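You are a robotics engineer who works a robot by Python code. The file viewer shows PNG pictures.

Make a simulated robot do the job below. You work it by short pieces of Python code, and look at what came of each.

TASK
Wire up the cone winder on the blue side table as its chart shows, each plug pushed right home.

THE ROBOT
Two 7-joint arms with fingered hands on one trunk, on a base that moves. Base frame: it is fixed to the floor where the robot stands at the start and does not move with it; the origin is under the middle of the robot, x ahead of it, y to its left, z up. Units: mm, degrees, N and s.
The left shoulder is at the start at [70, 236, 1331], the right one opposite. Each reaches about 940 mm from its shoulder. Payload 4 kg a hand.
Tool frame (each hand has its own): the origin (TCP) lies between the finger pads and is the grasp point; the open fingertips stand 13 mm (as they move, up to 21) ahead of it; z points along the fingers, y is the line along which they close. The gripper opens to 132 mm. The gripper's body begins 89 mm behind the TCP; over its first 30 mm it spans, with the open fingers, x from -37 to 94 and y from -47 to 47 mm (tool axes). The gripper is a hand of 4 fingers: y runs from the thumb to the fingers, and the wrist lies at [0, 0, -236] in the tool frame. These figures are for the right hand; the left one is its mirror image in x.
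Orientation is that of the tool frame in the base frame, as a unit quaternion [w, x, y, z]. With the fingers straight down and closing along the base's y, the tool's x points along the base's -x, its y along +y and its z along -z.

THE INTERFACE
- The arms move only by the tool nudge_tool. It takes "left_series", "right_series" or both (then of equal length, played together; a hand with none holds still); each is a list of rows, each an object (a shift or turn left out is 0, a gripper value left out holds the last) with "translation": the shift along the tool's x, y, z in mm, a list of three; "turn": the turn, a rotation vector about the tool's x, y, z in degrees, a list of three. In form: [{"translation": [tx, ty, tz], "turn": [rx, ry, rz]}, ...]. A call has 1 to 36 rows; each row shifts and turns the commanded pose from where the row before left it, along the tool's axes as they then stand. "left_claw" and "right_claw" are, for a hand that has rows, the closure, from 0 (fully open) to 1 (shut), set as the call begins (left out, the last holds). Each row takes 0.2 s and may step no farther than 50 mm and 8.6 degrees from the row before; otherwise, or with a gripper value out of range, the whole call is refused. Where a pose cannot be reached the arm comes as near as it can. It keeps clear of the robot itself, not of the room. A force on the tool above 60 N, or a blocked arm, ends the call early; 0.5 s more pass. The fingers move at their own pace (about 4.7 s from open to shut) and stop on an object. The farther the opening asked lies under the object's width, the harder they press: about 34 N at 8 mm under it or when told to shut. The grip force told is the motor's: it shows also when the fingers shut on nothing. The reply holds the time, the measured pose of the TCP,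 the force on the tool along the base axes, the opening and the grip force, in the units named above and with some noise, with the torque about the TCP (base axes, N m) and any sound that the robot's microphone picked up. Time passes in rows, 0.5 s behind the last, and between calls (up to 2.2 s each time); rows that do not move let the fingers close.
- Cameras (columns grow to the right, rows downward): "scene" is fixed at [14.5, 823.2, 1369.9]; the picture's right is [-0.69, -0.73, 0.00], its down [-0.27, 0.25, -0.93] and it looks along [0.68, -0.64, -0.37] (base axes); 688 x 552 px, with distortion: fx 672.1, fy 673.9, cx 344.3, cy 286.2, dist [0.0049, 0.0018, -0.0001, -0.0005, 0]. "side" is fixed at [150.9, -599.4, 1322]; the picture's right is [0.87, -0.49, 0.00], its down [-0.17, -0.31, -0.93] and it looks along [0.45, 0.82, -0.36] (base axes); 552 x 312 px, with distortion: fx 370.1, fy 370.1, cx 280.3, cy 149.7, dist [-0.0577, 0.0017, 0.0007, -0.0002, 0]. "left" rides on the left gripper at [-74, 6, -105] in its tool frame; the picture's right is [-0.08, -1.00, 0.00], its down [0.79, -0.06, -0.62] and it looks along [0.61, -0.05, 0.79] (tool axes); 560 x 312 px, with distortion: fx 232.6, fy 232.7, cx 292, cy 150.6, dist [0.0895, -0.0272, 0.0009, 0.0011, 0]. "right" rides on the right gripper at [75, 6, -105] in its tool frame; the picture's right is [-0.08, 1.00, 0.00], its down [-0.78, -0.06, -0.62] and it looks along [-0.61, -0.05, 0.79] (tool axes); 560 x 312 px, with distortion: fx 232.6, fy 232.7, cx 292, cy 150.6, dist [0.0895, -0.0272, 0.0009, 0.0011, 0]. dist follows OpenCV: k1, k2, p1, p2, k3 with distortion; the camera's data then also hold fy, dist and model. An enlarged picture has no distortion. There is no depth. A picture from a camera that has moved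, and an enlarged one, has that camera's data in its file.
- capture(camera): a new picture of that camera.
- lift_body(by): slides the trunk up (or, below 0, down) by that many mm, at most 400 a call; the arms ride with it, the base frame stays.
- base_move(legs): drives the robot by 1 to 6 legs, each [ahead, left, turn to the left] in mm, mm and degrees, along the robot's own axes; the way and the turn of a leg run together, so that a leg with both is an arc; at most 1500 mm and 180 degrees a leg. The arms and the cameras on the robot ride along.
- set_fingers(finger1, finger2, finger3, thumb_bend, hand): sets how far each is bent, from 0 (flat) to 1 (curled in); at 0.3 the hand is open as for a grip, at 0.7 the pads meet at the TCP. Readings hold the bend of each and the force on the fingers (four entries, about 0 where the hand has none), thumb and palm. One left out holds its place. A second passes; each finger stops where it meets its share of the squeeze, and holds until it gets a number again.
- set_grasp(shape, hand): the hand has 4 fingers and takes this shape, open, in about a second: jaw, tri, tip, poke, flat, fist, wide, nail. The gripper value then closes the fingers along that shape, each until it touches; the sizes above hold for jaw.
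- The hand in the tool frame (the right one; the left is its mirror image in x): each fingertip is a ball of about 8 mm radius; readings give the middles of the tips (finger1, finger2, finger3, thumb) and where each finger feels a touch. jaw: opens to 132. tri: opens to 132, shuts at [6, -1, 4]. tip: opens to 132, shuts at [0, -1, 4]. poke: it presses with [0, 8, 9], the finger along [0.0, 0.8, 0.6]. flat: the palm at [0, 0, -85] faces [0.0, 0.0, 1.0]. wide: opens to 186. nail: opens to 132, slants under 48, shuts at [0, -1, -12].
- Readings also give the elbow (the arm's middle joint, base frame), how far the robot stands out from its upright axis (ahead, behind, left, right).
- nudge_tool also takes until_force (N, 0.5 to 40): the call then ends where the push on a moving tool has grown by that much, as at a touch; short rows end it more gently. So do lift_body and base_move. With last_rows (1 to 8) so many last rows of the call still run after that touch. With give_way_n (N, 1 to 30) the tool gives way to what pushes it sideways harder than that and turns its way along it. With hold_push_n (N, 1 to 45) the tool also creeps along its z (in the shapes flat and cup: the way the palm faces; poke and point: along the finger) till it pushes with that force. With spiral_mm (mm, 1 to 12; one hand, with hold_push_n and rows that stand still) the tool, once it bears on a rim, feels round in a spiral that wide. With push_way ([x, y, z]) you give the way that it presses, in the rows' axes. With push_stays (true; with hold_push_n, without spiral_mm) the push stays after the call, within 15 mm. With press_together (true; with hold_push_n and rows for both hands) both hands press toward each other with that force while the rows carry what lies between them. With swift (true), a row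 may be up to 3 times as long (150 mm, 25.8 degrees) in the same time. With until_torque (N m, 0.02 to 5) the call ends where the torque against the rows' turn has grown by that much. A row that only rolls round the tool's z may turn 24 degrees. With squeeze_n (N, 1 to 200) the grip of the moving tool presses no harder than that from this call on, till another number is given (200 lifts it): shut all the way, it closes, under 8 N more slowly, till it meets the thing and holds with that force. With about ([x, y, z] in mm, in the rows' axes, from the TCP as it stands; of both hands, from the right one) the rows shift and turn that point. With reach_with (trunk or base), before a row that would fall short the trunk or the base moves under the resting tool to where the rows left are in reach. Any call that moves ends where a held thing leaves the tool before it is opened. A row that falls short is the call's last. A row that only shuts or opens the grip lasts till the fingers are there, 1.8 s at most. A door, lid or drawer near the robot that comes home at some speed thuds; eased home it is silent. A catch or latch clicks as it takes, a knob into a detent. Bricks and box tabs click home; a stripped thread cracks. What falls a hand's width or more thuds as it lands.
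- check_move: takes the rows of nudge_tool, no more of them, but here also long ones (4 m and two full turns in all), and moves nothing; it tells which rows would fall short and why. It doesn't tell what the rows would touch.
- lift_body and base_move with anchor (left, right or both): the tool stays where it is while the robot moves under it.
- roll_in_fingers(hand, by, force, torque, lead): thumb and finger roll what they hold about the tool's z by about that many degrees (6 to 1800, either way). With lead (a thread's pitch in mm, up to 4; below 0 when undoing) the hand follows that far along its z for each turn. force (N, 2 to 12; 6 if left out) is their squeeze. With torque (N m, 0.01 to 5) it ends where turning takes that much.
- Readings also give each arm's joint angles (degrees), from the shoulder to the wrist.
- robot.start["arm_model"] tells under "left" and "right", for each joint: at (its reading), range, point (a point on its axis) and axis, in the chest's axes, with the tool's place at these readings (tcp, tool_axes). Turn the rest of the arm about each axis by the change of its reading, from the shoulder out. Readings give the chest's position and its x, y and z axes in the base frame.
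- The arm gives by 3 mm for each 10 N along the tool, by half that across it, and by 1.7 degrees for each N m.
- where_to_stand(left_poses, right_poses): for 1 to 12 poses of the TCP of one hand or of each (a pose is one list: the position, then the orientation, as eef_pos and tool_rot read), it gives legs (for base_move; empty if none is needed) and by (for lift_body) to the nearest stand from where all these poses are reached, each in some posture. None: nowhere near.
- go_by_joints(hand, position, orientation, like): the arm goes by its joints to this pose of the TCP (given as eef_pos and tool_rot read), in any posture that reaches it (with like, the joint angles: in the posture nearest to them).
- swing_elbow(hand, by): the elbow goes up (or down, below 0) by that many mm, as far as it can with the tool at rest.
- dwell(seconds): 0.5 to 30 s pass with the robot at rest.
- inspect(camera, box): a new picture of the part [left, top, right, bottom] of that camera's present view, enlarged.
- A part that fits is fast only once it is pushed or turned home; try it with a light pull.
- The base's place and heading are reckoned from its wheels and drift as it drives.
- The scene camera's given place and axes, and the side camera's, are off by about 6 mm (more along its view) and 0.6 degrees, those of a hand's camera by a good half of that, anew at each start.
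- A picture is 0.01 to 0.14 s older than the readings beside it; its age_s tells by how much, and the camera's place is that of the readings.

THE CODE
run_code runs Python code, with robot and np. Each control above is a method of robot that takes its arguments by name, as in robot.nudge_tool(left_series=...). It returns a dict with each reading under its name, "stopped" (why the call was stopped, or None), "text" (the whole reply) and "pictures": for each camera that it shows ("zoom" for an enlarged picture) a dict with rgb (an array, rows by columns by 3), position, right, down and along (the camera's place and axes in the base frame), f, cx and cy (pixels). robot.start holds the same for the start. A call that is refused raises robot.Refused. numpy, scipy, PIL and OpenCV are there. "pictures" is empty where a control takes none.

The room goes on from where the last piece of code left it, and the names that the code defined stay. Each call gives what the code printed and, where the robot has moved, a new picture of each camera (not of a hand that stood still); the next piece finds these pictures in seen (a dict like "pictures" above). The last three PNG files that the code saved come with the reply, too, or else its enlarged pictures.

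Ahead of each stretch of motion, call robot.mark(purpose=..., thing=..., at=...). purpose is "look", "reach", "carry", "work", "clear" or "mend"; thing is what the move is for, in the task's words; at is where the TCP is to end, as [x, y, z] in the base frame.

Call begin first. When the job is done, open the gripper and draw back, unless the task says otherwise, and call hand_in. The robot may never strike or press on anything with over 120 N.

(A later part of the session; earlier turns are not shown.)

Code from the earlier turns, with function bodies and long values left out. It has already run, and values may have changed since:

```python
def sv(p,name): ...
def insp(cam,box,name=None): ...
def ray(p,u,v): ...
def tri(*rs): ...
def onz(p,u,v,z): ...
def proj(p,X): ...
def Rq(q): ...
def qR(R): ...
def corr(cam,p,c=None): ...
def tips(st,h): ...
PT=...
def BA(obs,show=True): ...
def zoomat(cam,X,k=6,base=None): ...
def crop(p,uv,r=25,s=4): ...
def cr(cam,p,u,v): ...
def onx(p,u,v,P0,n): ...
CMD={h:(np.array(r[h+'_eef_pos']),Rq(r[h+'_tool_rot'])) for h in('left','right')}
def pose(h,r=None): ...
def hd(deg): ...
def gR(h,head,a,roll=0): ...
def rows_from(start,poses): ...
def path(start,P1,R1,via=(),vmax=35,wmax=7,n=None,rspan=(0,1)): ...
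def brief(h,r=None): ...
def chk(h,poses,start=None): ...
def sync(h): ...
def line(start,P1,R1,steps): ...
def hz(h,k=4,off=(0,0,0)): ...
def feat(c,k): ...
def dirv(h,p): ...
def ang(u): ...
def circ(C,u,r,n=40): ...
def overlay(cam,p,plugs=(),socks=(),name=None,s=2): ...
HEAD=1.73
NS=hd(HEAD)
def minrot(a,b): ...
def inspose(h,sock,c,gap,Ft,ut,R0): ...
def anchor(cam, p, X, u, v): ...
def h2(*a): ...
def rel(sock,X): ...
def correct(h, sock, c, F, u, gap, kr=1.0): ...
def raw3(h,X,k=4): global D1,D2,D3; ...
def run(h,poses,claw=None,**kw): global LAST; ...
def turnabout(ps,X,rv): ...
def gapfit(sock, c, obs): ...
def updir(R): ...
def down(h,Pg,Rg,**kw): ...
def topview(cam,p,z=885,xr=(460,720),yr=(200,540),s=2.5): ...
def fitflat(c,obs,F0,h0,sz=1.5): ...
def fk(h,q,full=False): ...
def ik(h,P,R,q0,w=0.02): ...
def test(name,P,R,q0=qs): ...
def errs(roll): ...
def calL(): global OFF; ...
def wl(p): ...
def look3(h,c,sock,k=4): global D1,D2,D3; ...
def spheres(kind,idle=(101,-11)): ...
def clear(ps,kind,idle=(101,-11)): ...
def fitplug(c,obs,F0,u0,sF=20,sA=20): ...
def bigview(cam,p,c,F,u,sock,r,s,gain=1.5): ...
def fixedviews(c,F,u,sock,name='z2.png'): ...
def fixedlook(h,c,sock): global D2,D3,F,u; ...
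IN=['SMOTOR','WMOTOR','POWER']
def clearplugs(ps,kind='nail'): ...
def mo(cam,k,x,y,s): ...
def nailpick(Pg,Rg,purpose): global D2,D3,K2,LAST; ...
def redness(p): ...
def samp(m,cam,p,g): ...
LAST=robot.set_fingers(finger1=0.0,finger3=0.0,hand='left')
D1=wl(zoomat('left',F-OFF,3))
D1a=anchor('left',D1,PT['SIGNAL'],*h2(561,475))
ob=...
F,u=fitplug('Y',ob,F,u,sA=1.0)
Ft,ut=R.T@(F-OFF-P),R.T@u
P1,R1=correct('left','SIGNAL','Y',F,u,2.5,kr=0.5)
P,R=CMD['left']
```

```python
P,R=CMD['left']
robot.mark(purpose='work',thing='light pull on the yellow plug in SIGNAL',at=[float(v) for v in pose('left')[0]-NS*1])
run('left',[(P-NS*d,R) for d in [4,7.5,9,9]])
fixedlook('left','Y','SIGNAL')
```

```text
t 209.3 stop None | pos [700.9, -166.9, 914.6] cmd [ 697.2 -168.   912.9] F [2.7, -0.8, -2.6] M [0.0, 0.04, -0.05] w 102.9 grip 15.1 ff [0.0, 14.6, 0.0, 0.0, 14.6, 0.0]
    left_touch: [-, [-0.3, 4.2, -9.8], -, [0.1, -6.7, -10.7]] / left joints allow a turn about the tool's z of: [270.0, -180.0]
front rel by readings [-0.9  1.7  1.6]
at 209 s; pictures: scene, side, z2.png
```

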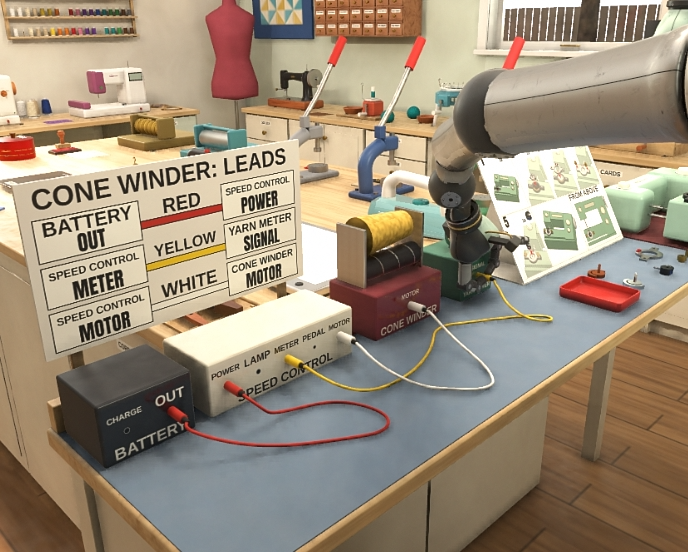

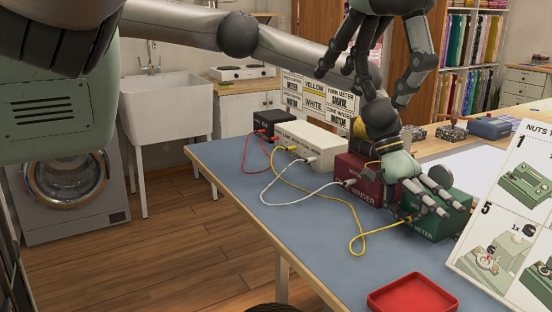

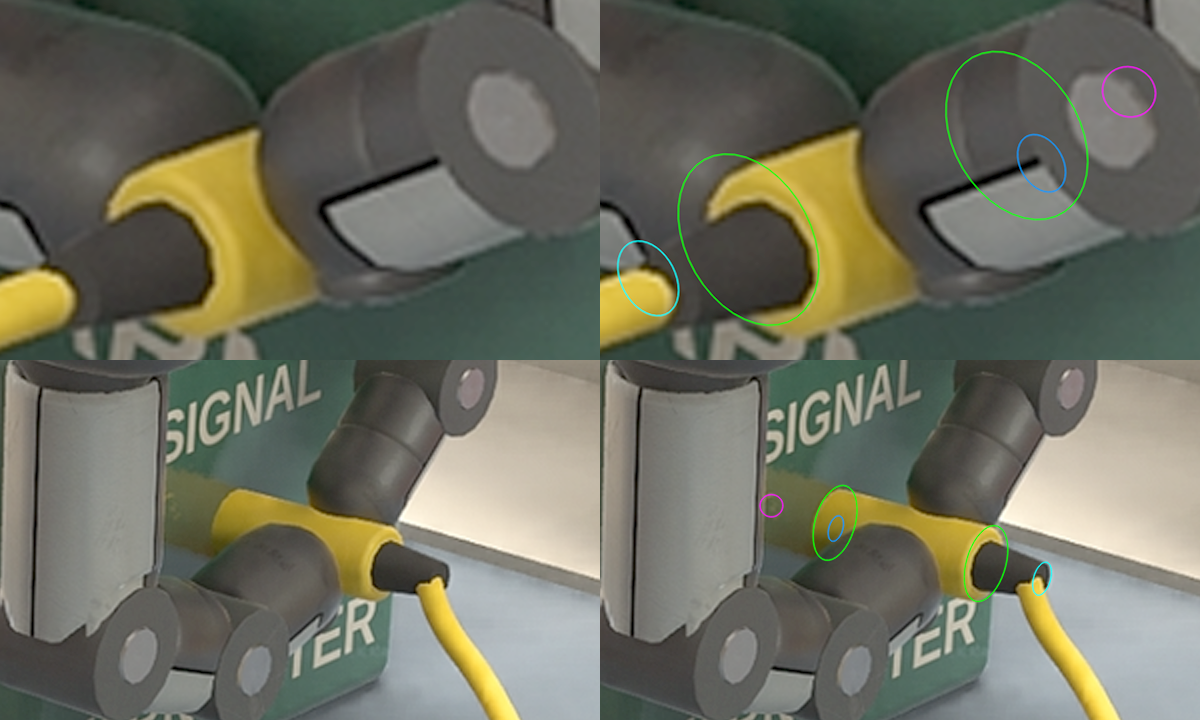

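```python
P,R=CMD['left'];Pa=P+NS*2
Pc=Pa+updir(R)*26-NS*16
if 'SIGNAL' not in IN:
    try: IN.append('SIGNAL')
    except: IN.add('SIGNAL')
ps1=line((Pa,R),Pc,R,[1,1.5,2])
Rend=gR('left',HEAD,0,10)
ps2=path((Pc,R),(520,160,1130),Rend,via=[Pc+updir(R)*60-NS*70+np.array([0,20,20]),(560,-60,1110)])
print(updir(R),Pc,len(ps2))
for p,_ in ps1+ps2: print(p)
clear(ps1+ps2,'nail');clearplugs(ps2)
chk('left',[(Pa,R)]*3+ps1+ps2)
# distance to card edge
S=spheres('nail',(101,-11))
E0=np.array([739,-266,980.])
for p,r in [(Pa,R)]+ps1+ps2[:6]:
    W=S[:,:3]@r.T+p+OFF
    m=W[:,1]-S[:,3]<-255
    print('max x of parts beyond y=-255:',(W[m,0]+S[m,3]).max() if m.any() else None, W[m,2].min() if m.any() else None)
```

```text
[-0.   0.5  0.8] [ 682.8 -154.7  935. ] 16
[ 695.6 -165.   917.8]
[ 690.1 -160.6  925.2]
[ 682.8 -154.7  935. ]
[ 674.4 -148.7  943.7]
[ 663.  -140.4  956.1]
[ 649.5 -129.9  971.9]
[ 634.7 -117.   990.4]
[ 619.3 -101.4 1010.8]
[ 603.9  -82.5 1031.9]
[ 589.2  -60.1 1052.5]
[ 575.6  -34.6 1071.2]
[ 563.5   -6.5 1087.2]
[ 553.1   22.8 1100.2]
[ 544.2   52.1 1110.2]
[ 536.8   80.2 1117.6]
[ 530.8  106.  1122.9]
[ 526.   128.5 1126.4]
[ 522.5  146.8 1128.7]
[ 520.  160. 1130.]
least clearance (np.float64(8.0), 0, 'meter', [3.0, -40.0, -18.0, 10.5])
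least clearance to plugs (np.float64(27.1), 0, 'SIGNAL', [0.0, -21.0, -11.0, 9.5])
every row is in reach
left fingertips at the last pose, as now bent (base frame): [[500.0, 61.0, 1160.0], [520.0, 153.0, 1144.0], [546.0, 62.0, 1161.0], [519.0, 176.0, 1141.0]]
max x of parts beyond y=-255: 729.4136146205391 976.7237578940785
max x of parts beyond y=-255: None None
max x of parts beyond y=-255: None None
max x of parts beyond y=-255: None None
max x of parts beyond y=-255: None None
max x of parts beyond y=-255: None None
max x of parts beyond y=-255: None None
max x of parts beyond y=-255: None None
max x of parts beyond y=-255: None None
max x of parts beyond y=-255: None None
at 209 s; pictures: scene, side
```

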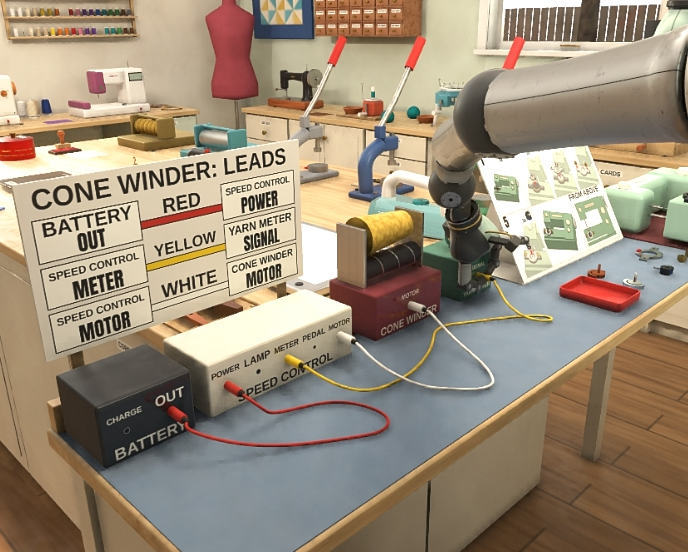

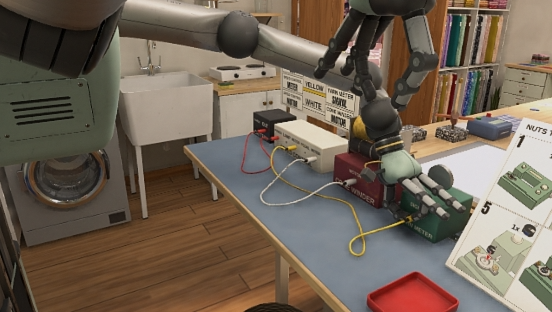

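```python
robot.mark(purpose='clear',thing='yellow plug in SIGNAL',at=[520.,160.,1130.])
run('left',[(Pa,R)]*3,claw=0.83)
if max(LAST['left_finger forces'])<1.5 and not LAST['stopped']:
    run('left',ps1+ps2[:7])
    if not LAST['stopped']:
        run('left',ps2[7:],claw=0.4)
print(LAST['text'])
```

```text
t 210.4 stop None | pos [702.7, -169.7, 914.8] cmd [ 699.2 -168.   912.9] F [-0.2, 0.6, 0.4] M [0.0, 0.0, 0.04] w 17.7 grip 0.0 ff [0.0, 0.0, 0.0, 0.0, 0.1, 0.0]
    left_mean force: [-0.25, 0.41, -0.64] / right_mean force: [0.16, -0.2, -0.26] / left joints allow a turn about the tool's z of: [270.0, -180.0]
t 213.1 stop None | pos [592.6, -59.4, 1054.4] cmd [ 589.2  -60.1 1052.5] F [0.0, -0.4, 0.4] M [-0.01, 0.03, 0.03] w 23.3 grip 0.0 ff [0.1, 0.0, 0.1, 0.0, 0.1, 0.1]
    left joints allow a turn about the tool's z of: [280.0, -100.0]
t 216.0 stop None | pos [518.6, 160.5, 1130.6] cmd [ 520.  160. 1130.] F [1.3, 0.6, 0.5] M [0.0, -0.01, 0.01] w 78.4 grip 0.1 ff [0.0, 0.1, 0.0, 0.0, 0.0, 0.0]
    left joints allow a turn about the tool's z of: [260.0, -90.0]
t: 216.0
left_eef_pos: [518.6, 160.5, 1130.6]
left_tool_rot: [0.088, 0.996, 0.015, 0.006]
left_ft_force: [1.3, 0.6, 0.5]
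left_moment: [0.0, -0.01, 0.01]
left_width: 78.4
left_finger_force: 0.1
left_shape: nail
left_bend: [0.01, 0.46, 0.0, 0.46]
left_finger forces: [0.0, 0.1, 0.0, 0.0, 0.0, 0.0]
left_fingertips: [[-23.2, 103.2, -12.2], [0.3, 47.3, 4.8], [23.6, 102.7, -12.0], [-0.8, -50.4, 2.5]]
left_joint angles: [121.7, 45.6, -109.4, 121.2, -71.4, 22.2, 79.1]
left_elbow: [360.9, 463.4, 1464.8]
right_eef_pos: [463.5, -284.8, 1227.0]
right_tool_rot: [0.002, 0.0, 1.0, 0.0]
right_ft_force: [0.0, 0.1, -0.2]
right_moment: [0.0, 0.0, 0.01]
right_width: 29.9
right_finger_force: 0.0
right_shape: tip
right_bend: [0.02, 0.61, 0.02, 0.61]
right_finger forces: [0.0, 0.0, 0.0, 0.0, 0.0, 0.0]
right_fingertips: [[22.5, 101.1, -10.0], [-0.3, 23.4, 4.6], [-23.0, 101.0, -11.1], [-0.4, -24.9, 2.7]]
right_joint angles: [154.3, 51.1, -128.6, 126.4, -81.7, 38.0, 64.6]
right_elbow: [247.4, -486.9, 1534.5]
left joints allow a turn about the tool's z of: [260.0, -90.0]
trunk travel left (down, up): [-812.0, 128.0]
robot x, y, heading: [60.9, 0.9, 0.0]
stands out: [503.0, 288.0, 538.0, 570.0]
chest position: [63.8, -1.3, 1333.0]
chest axes: [[1.0, -0.0019, -0.003], [0.0019, 1.0, 0.0002], [0.003, -0.0002, 1.0]]
at 216 s; pictures: scene, left, side
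```

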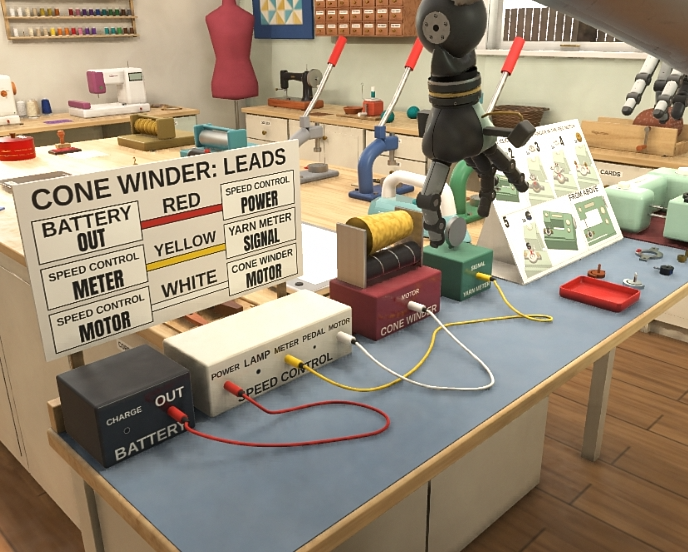

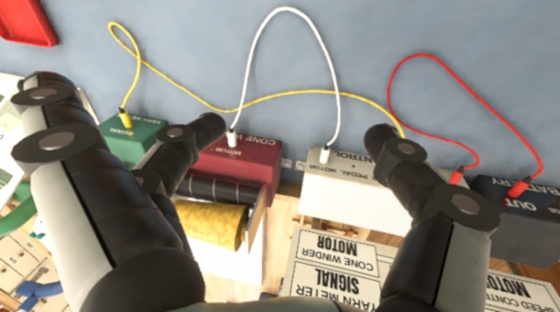

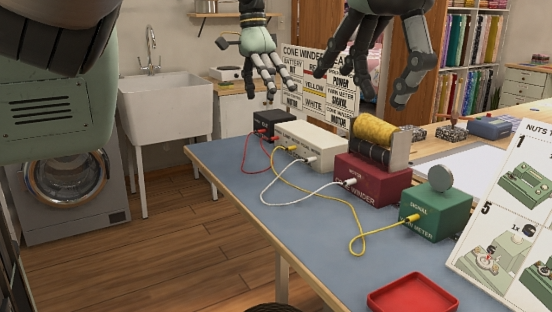

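```python
from PIL import Image
import cv2
names=['OUT','POWER','METER','SMOTOR','WMOTOR','SIGNAL']
def tile(cam,n):
    D=zoomat(cam,PT[n]-NS*10,6);im=D['rgb'];h,w=im.shape[:2]
    return cv2.resize(im,(480,int(480*h/w)),interpolation=cv2.INTER_AREA)
for cam in ('scene','side'):
    T=[tile(cam,n) for n in names];h=min(t.shape[0] for t in T);T=[t[:h] for t in T]
    Image.fromarray(np.vstack([np.hstack(T[:3]),np.hstack(T[3:])])).save(f'fin_{cam}.png')
a=robot.start['pictures']['scene']['rgb'];b=robot.capture(camera='scene')['pictures']['scene']['rgb']
Image.fromarray(np.hstack([a,b])).save('fin_cmp.png')
```

```text
at 216 s; pictures: fin_scene.png, fin_side.png, fin_cmp.png
```

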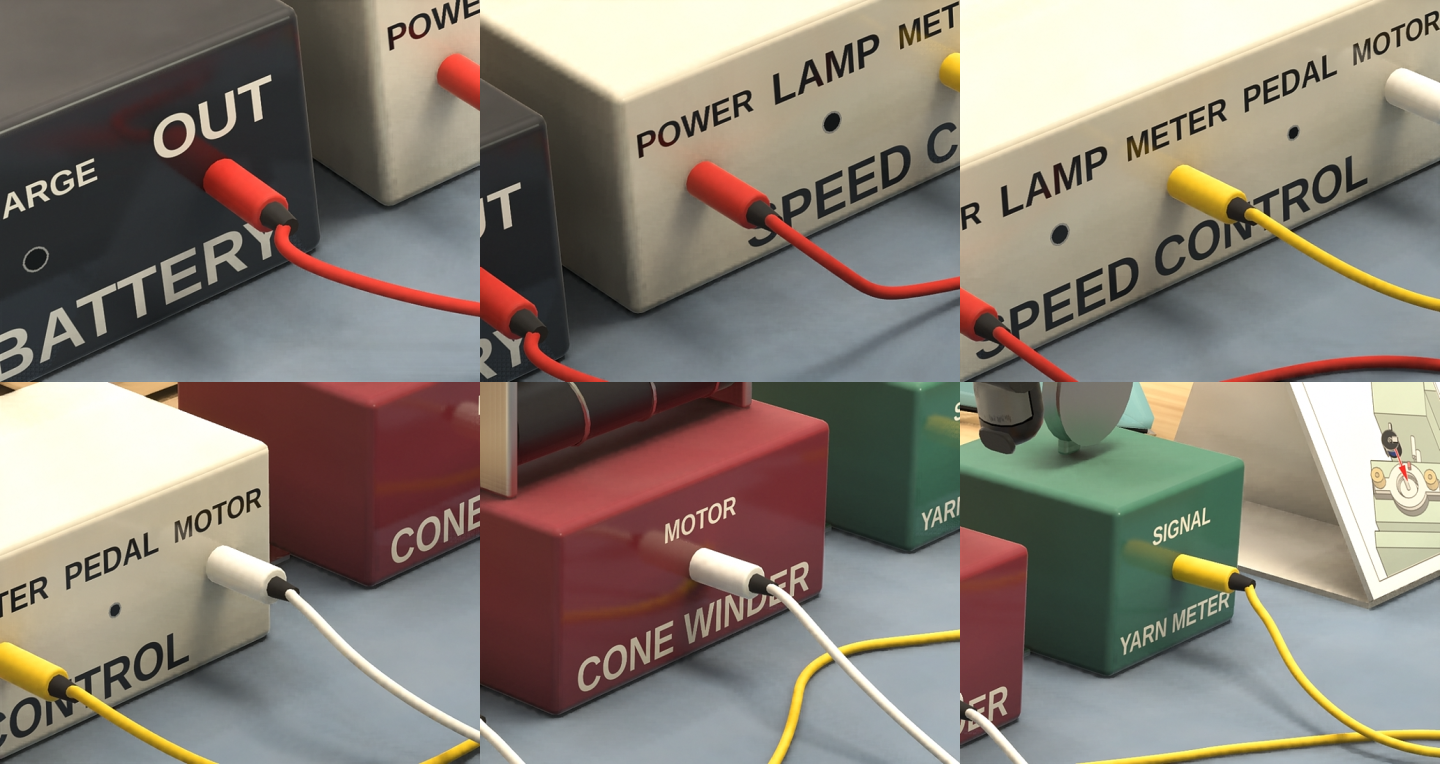

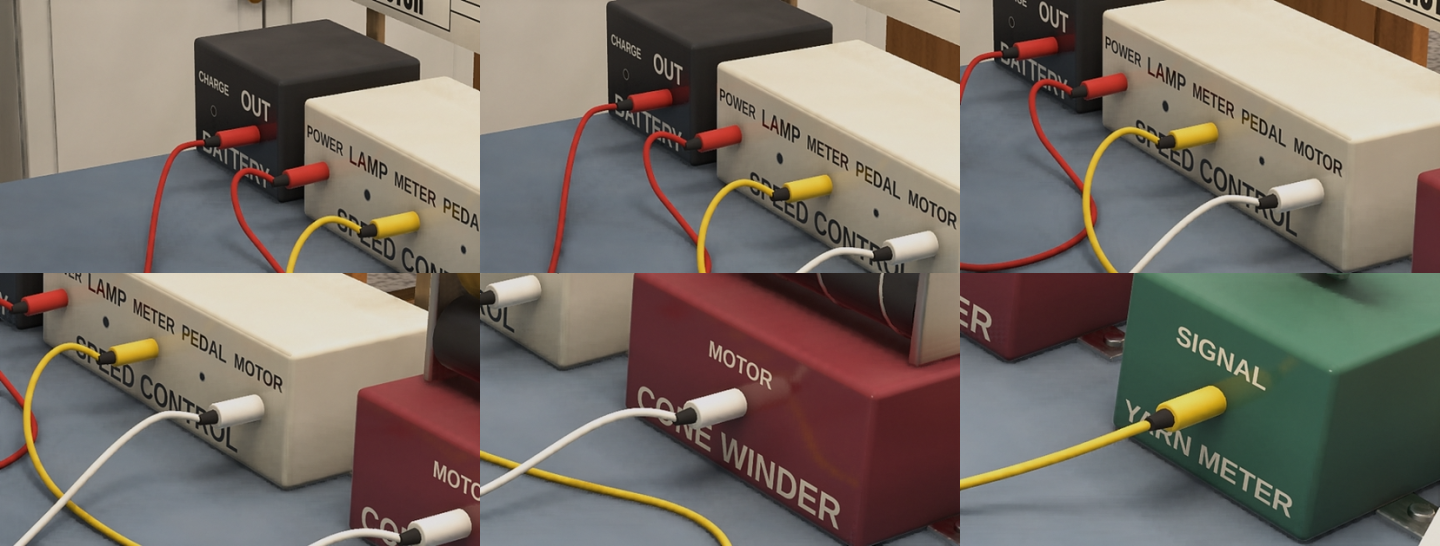

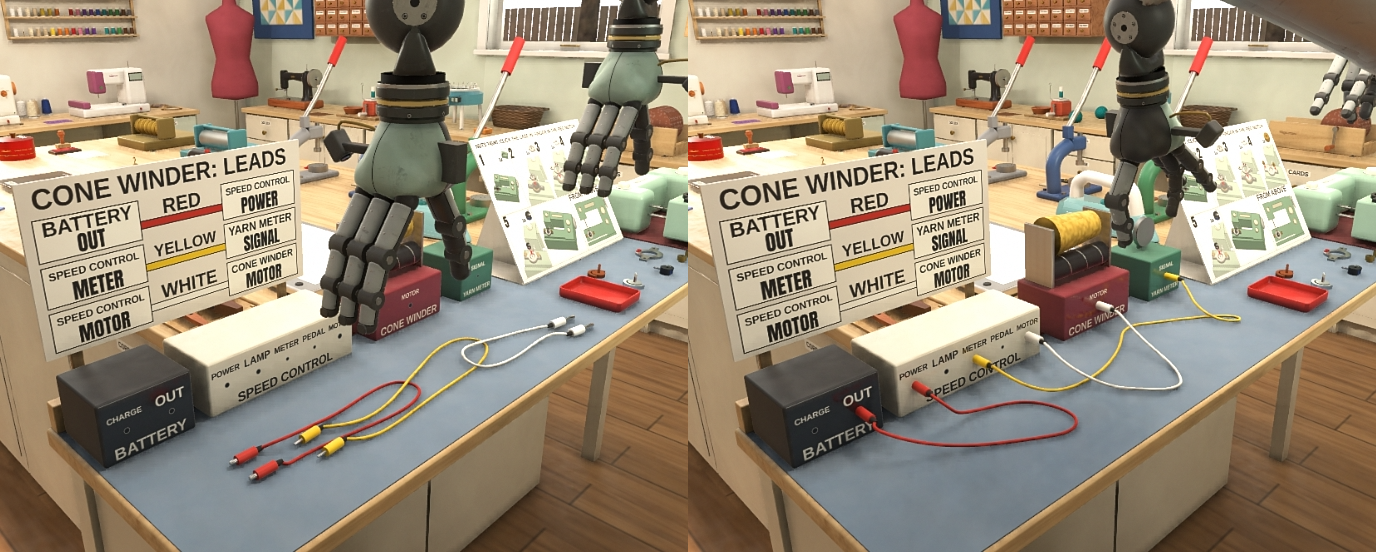

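Request:
hand_in()

```text
Handed in.
```

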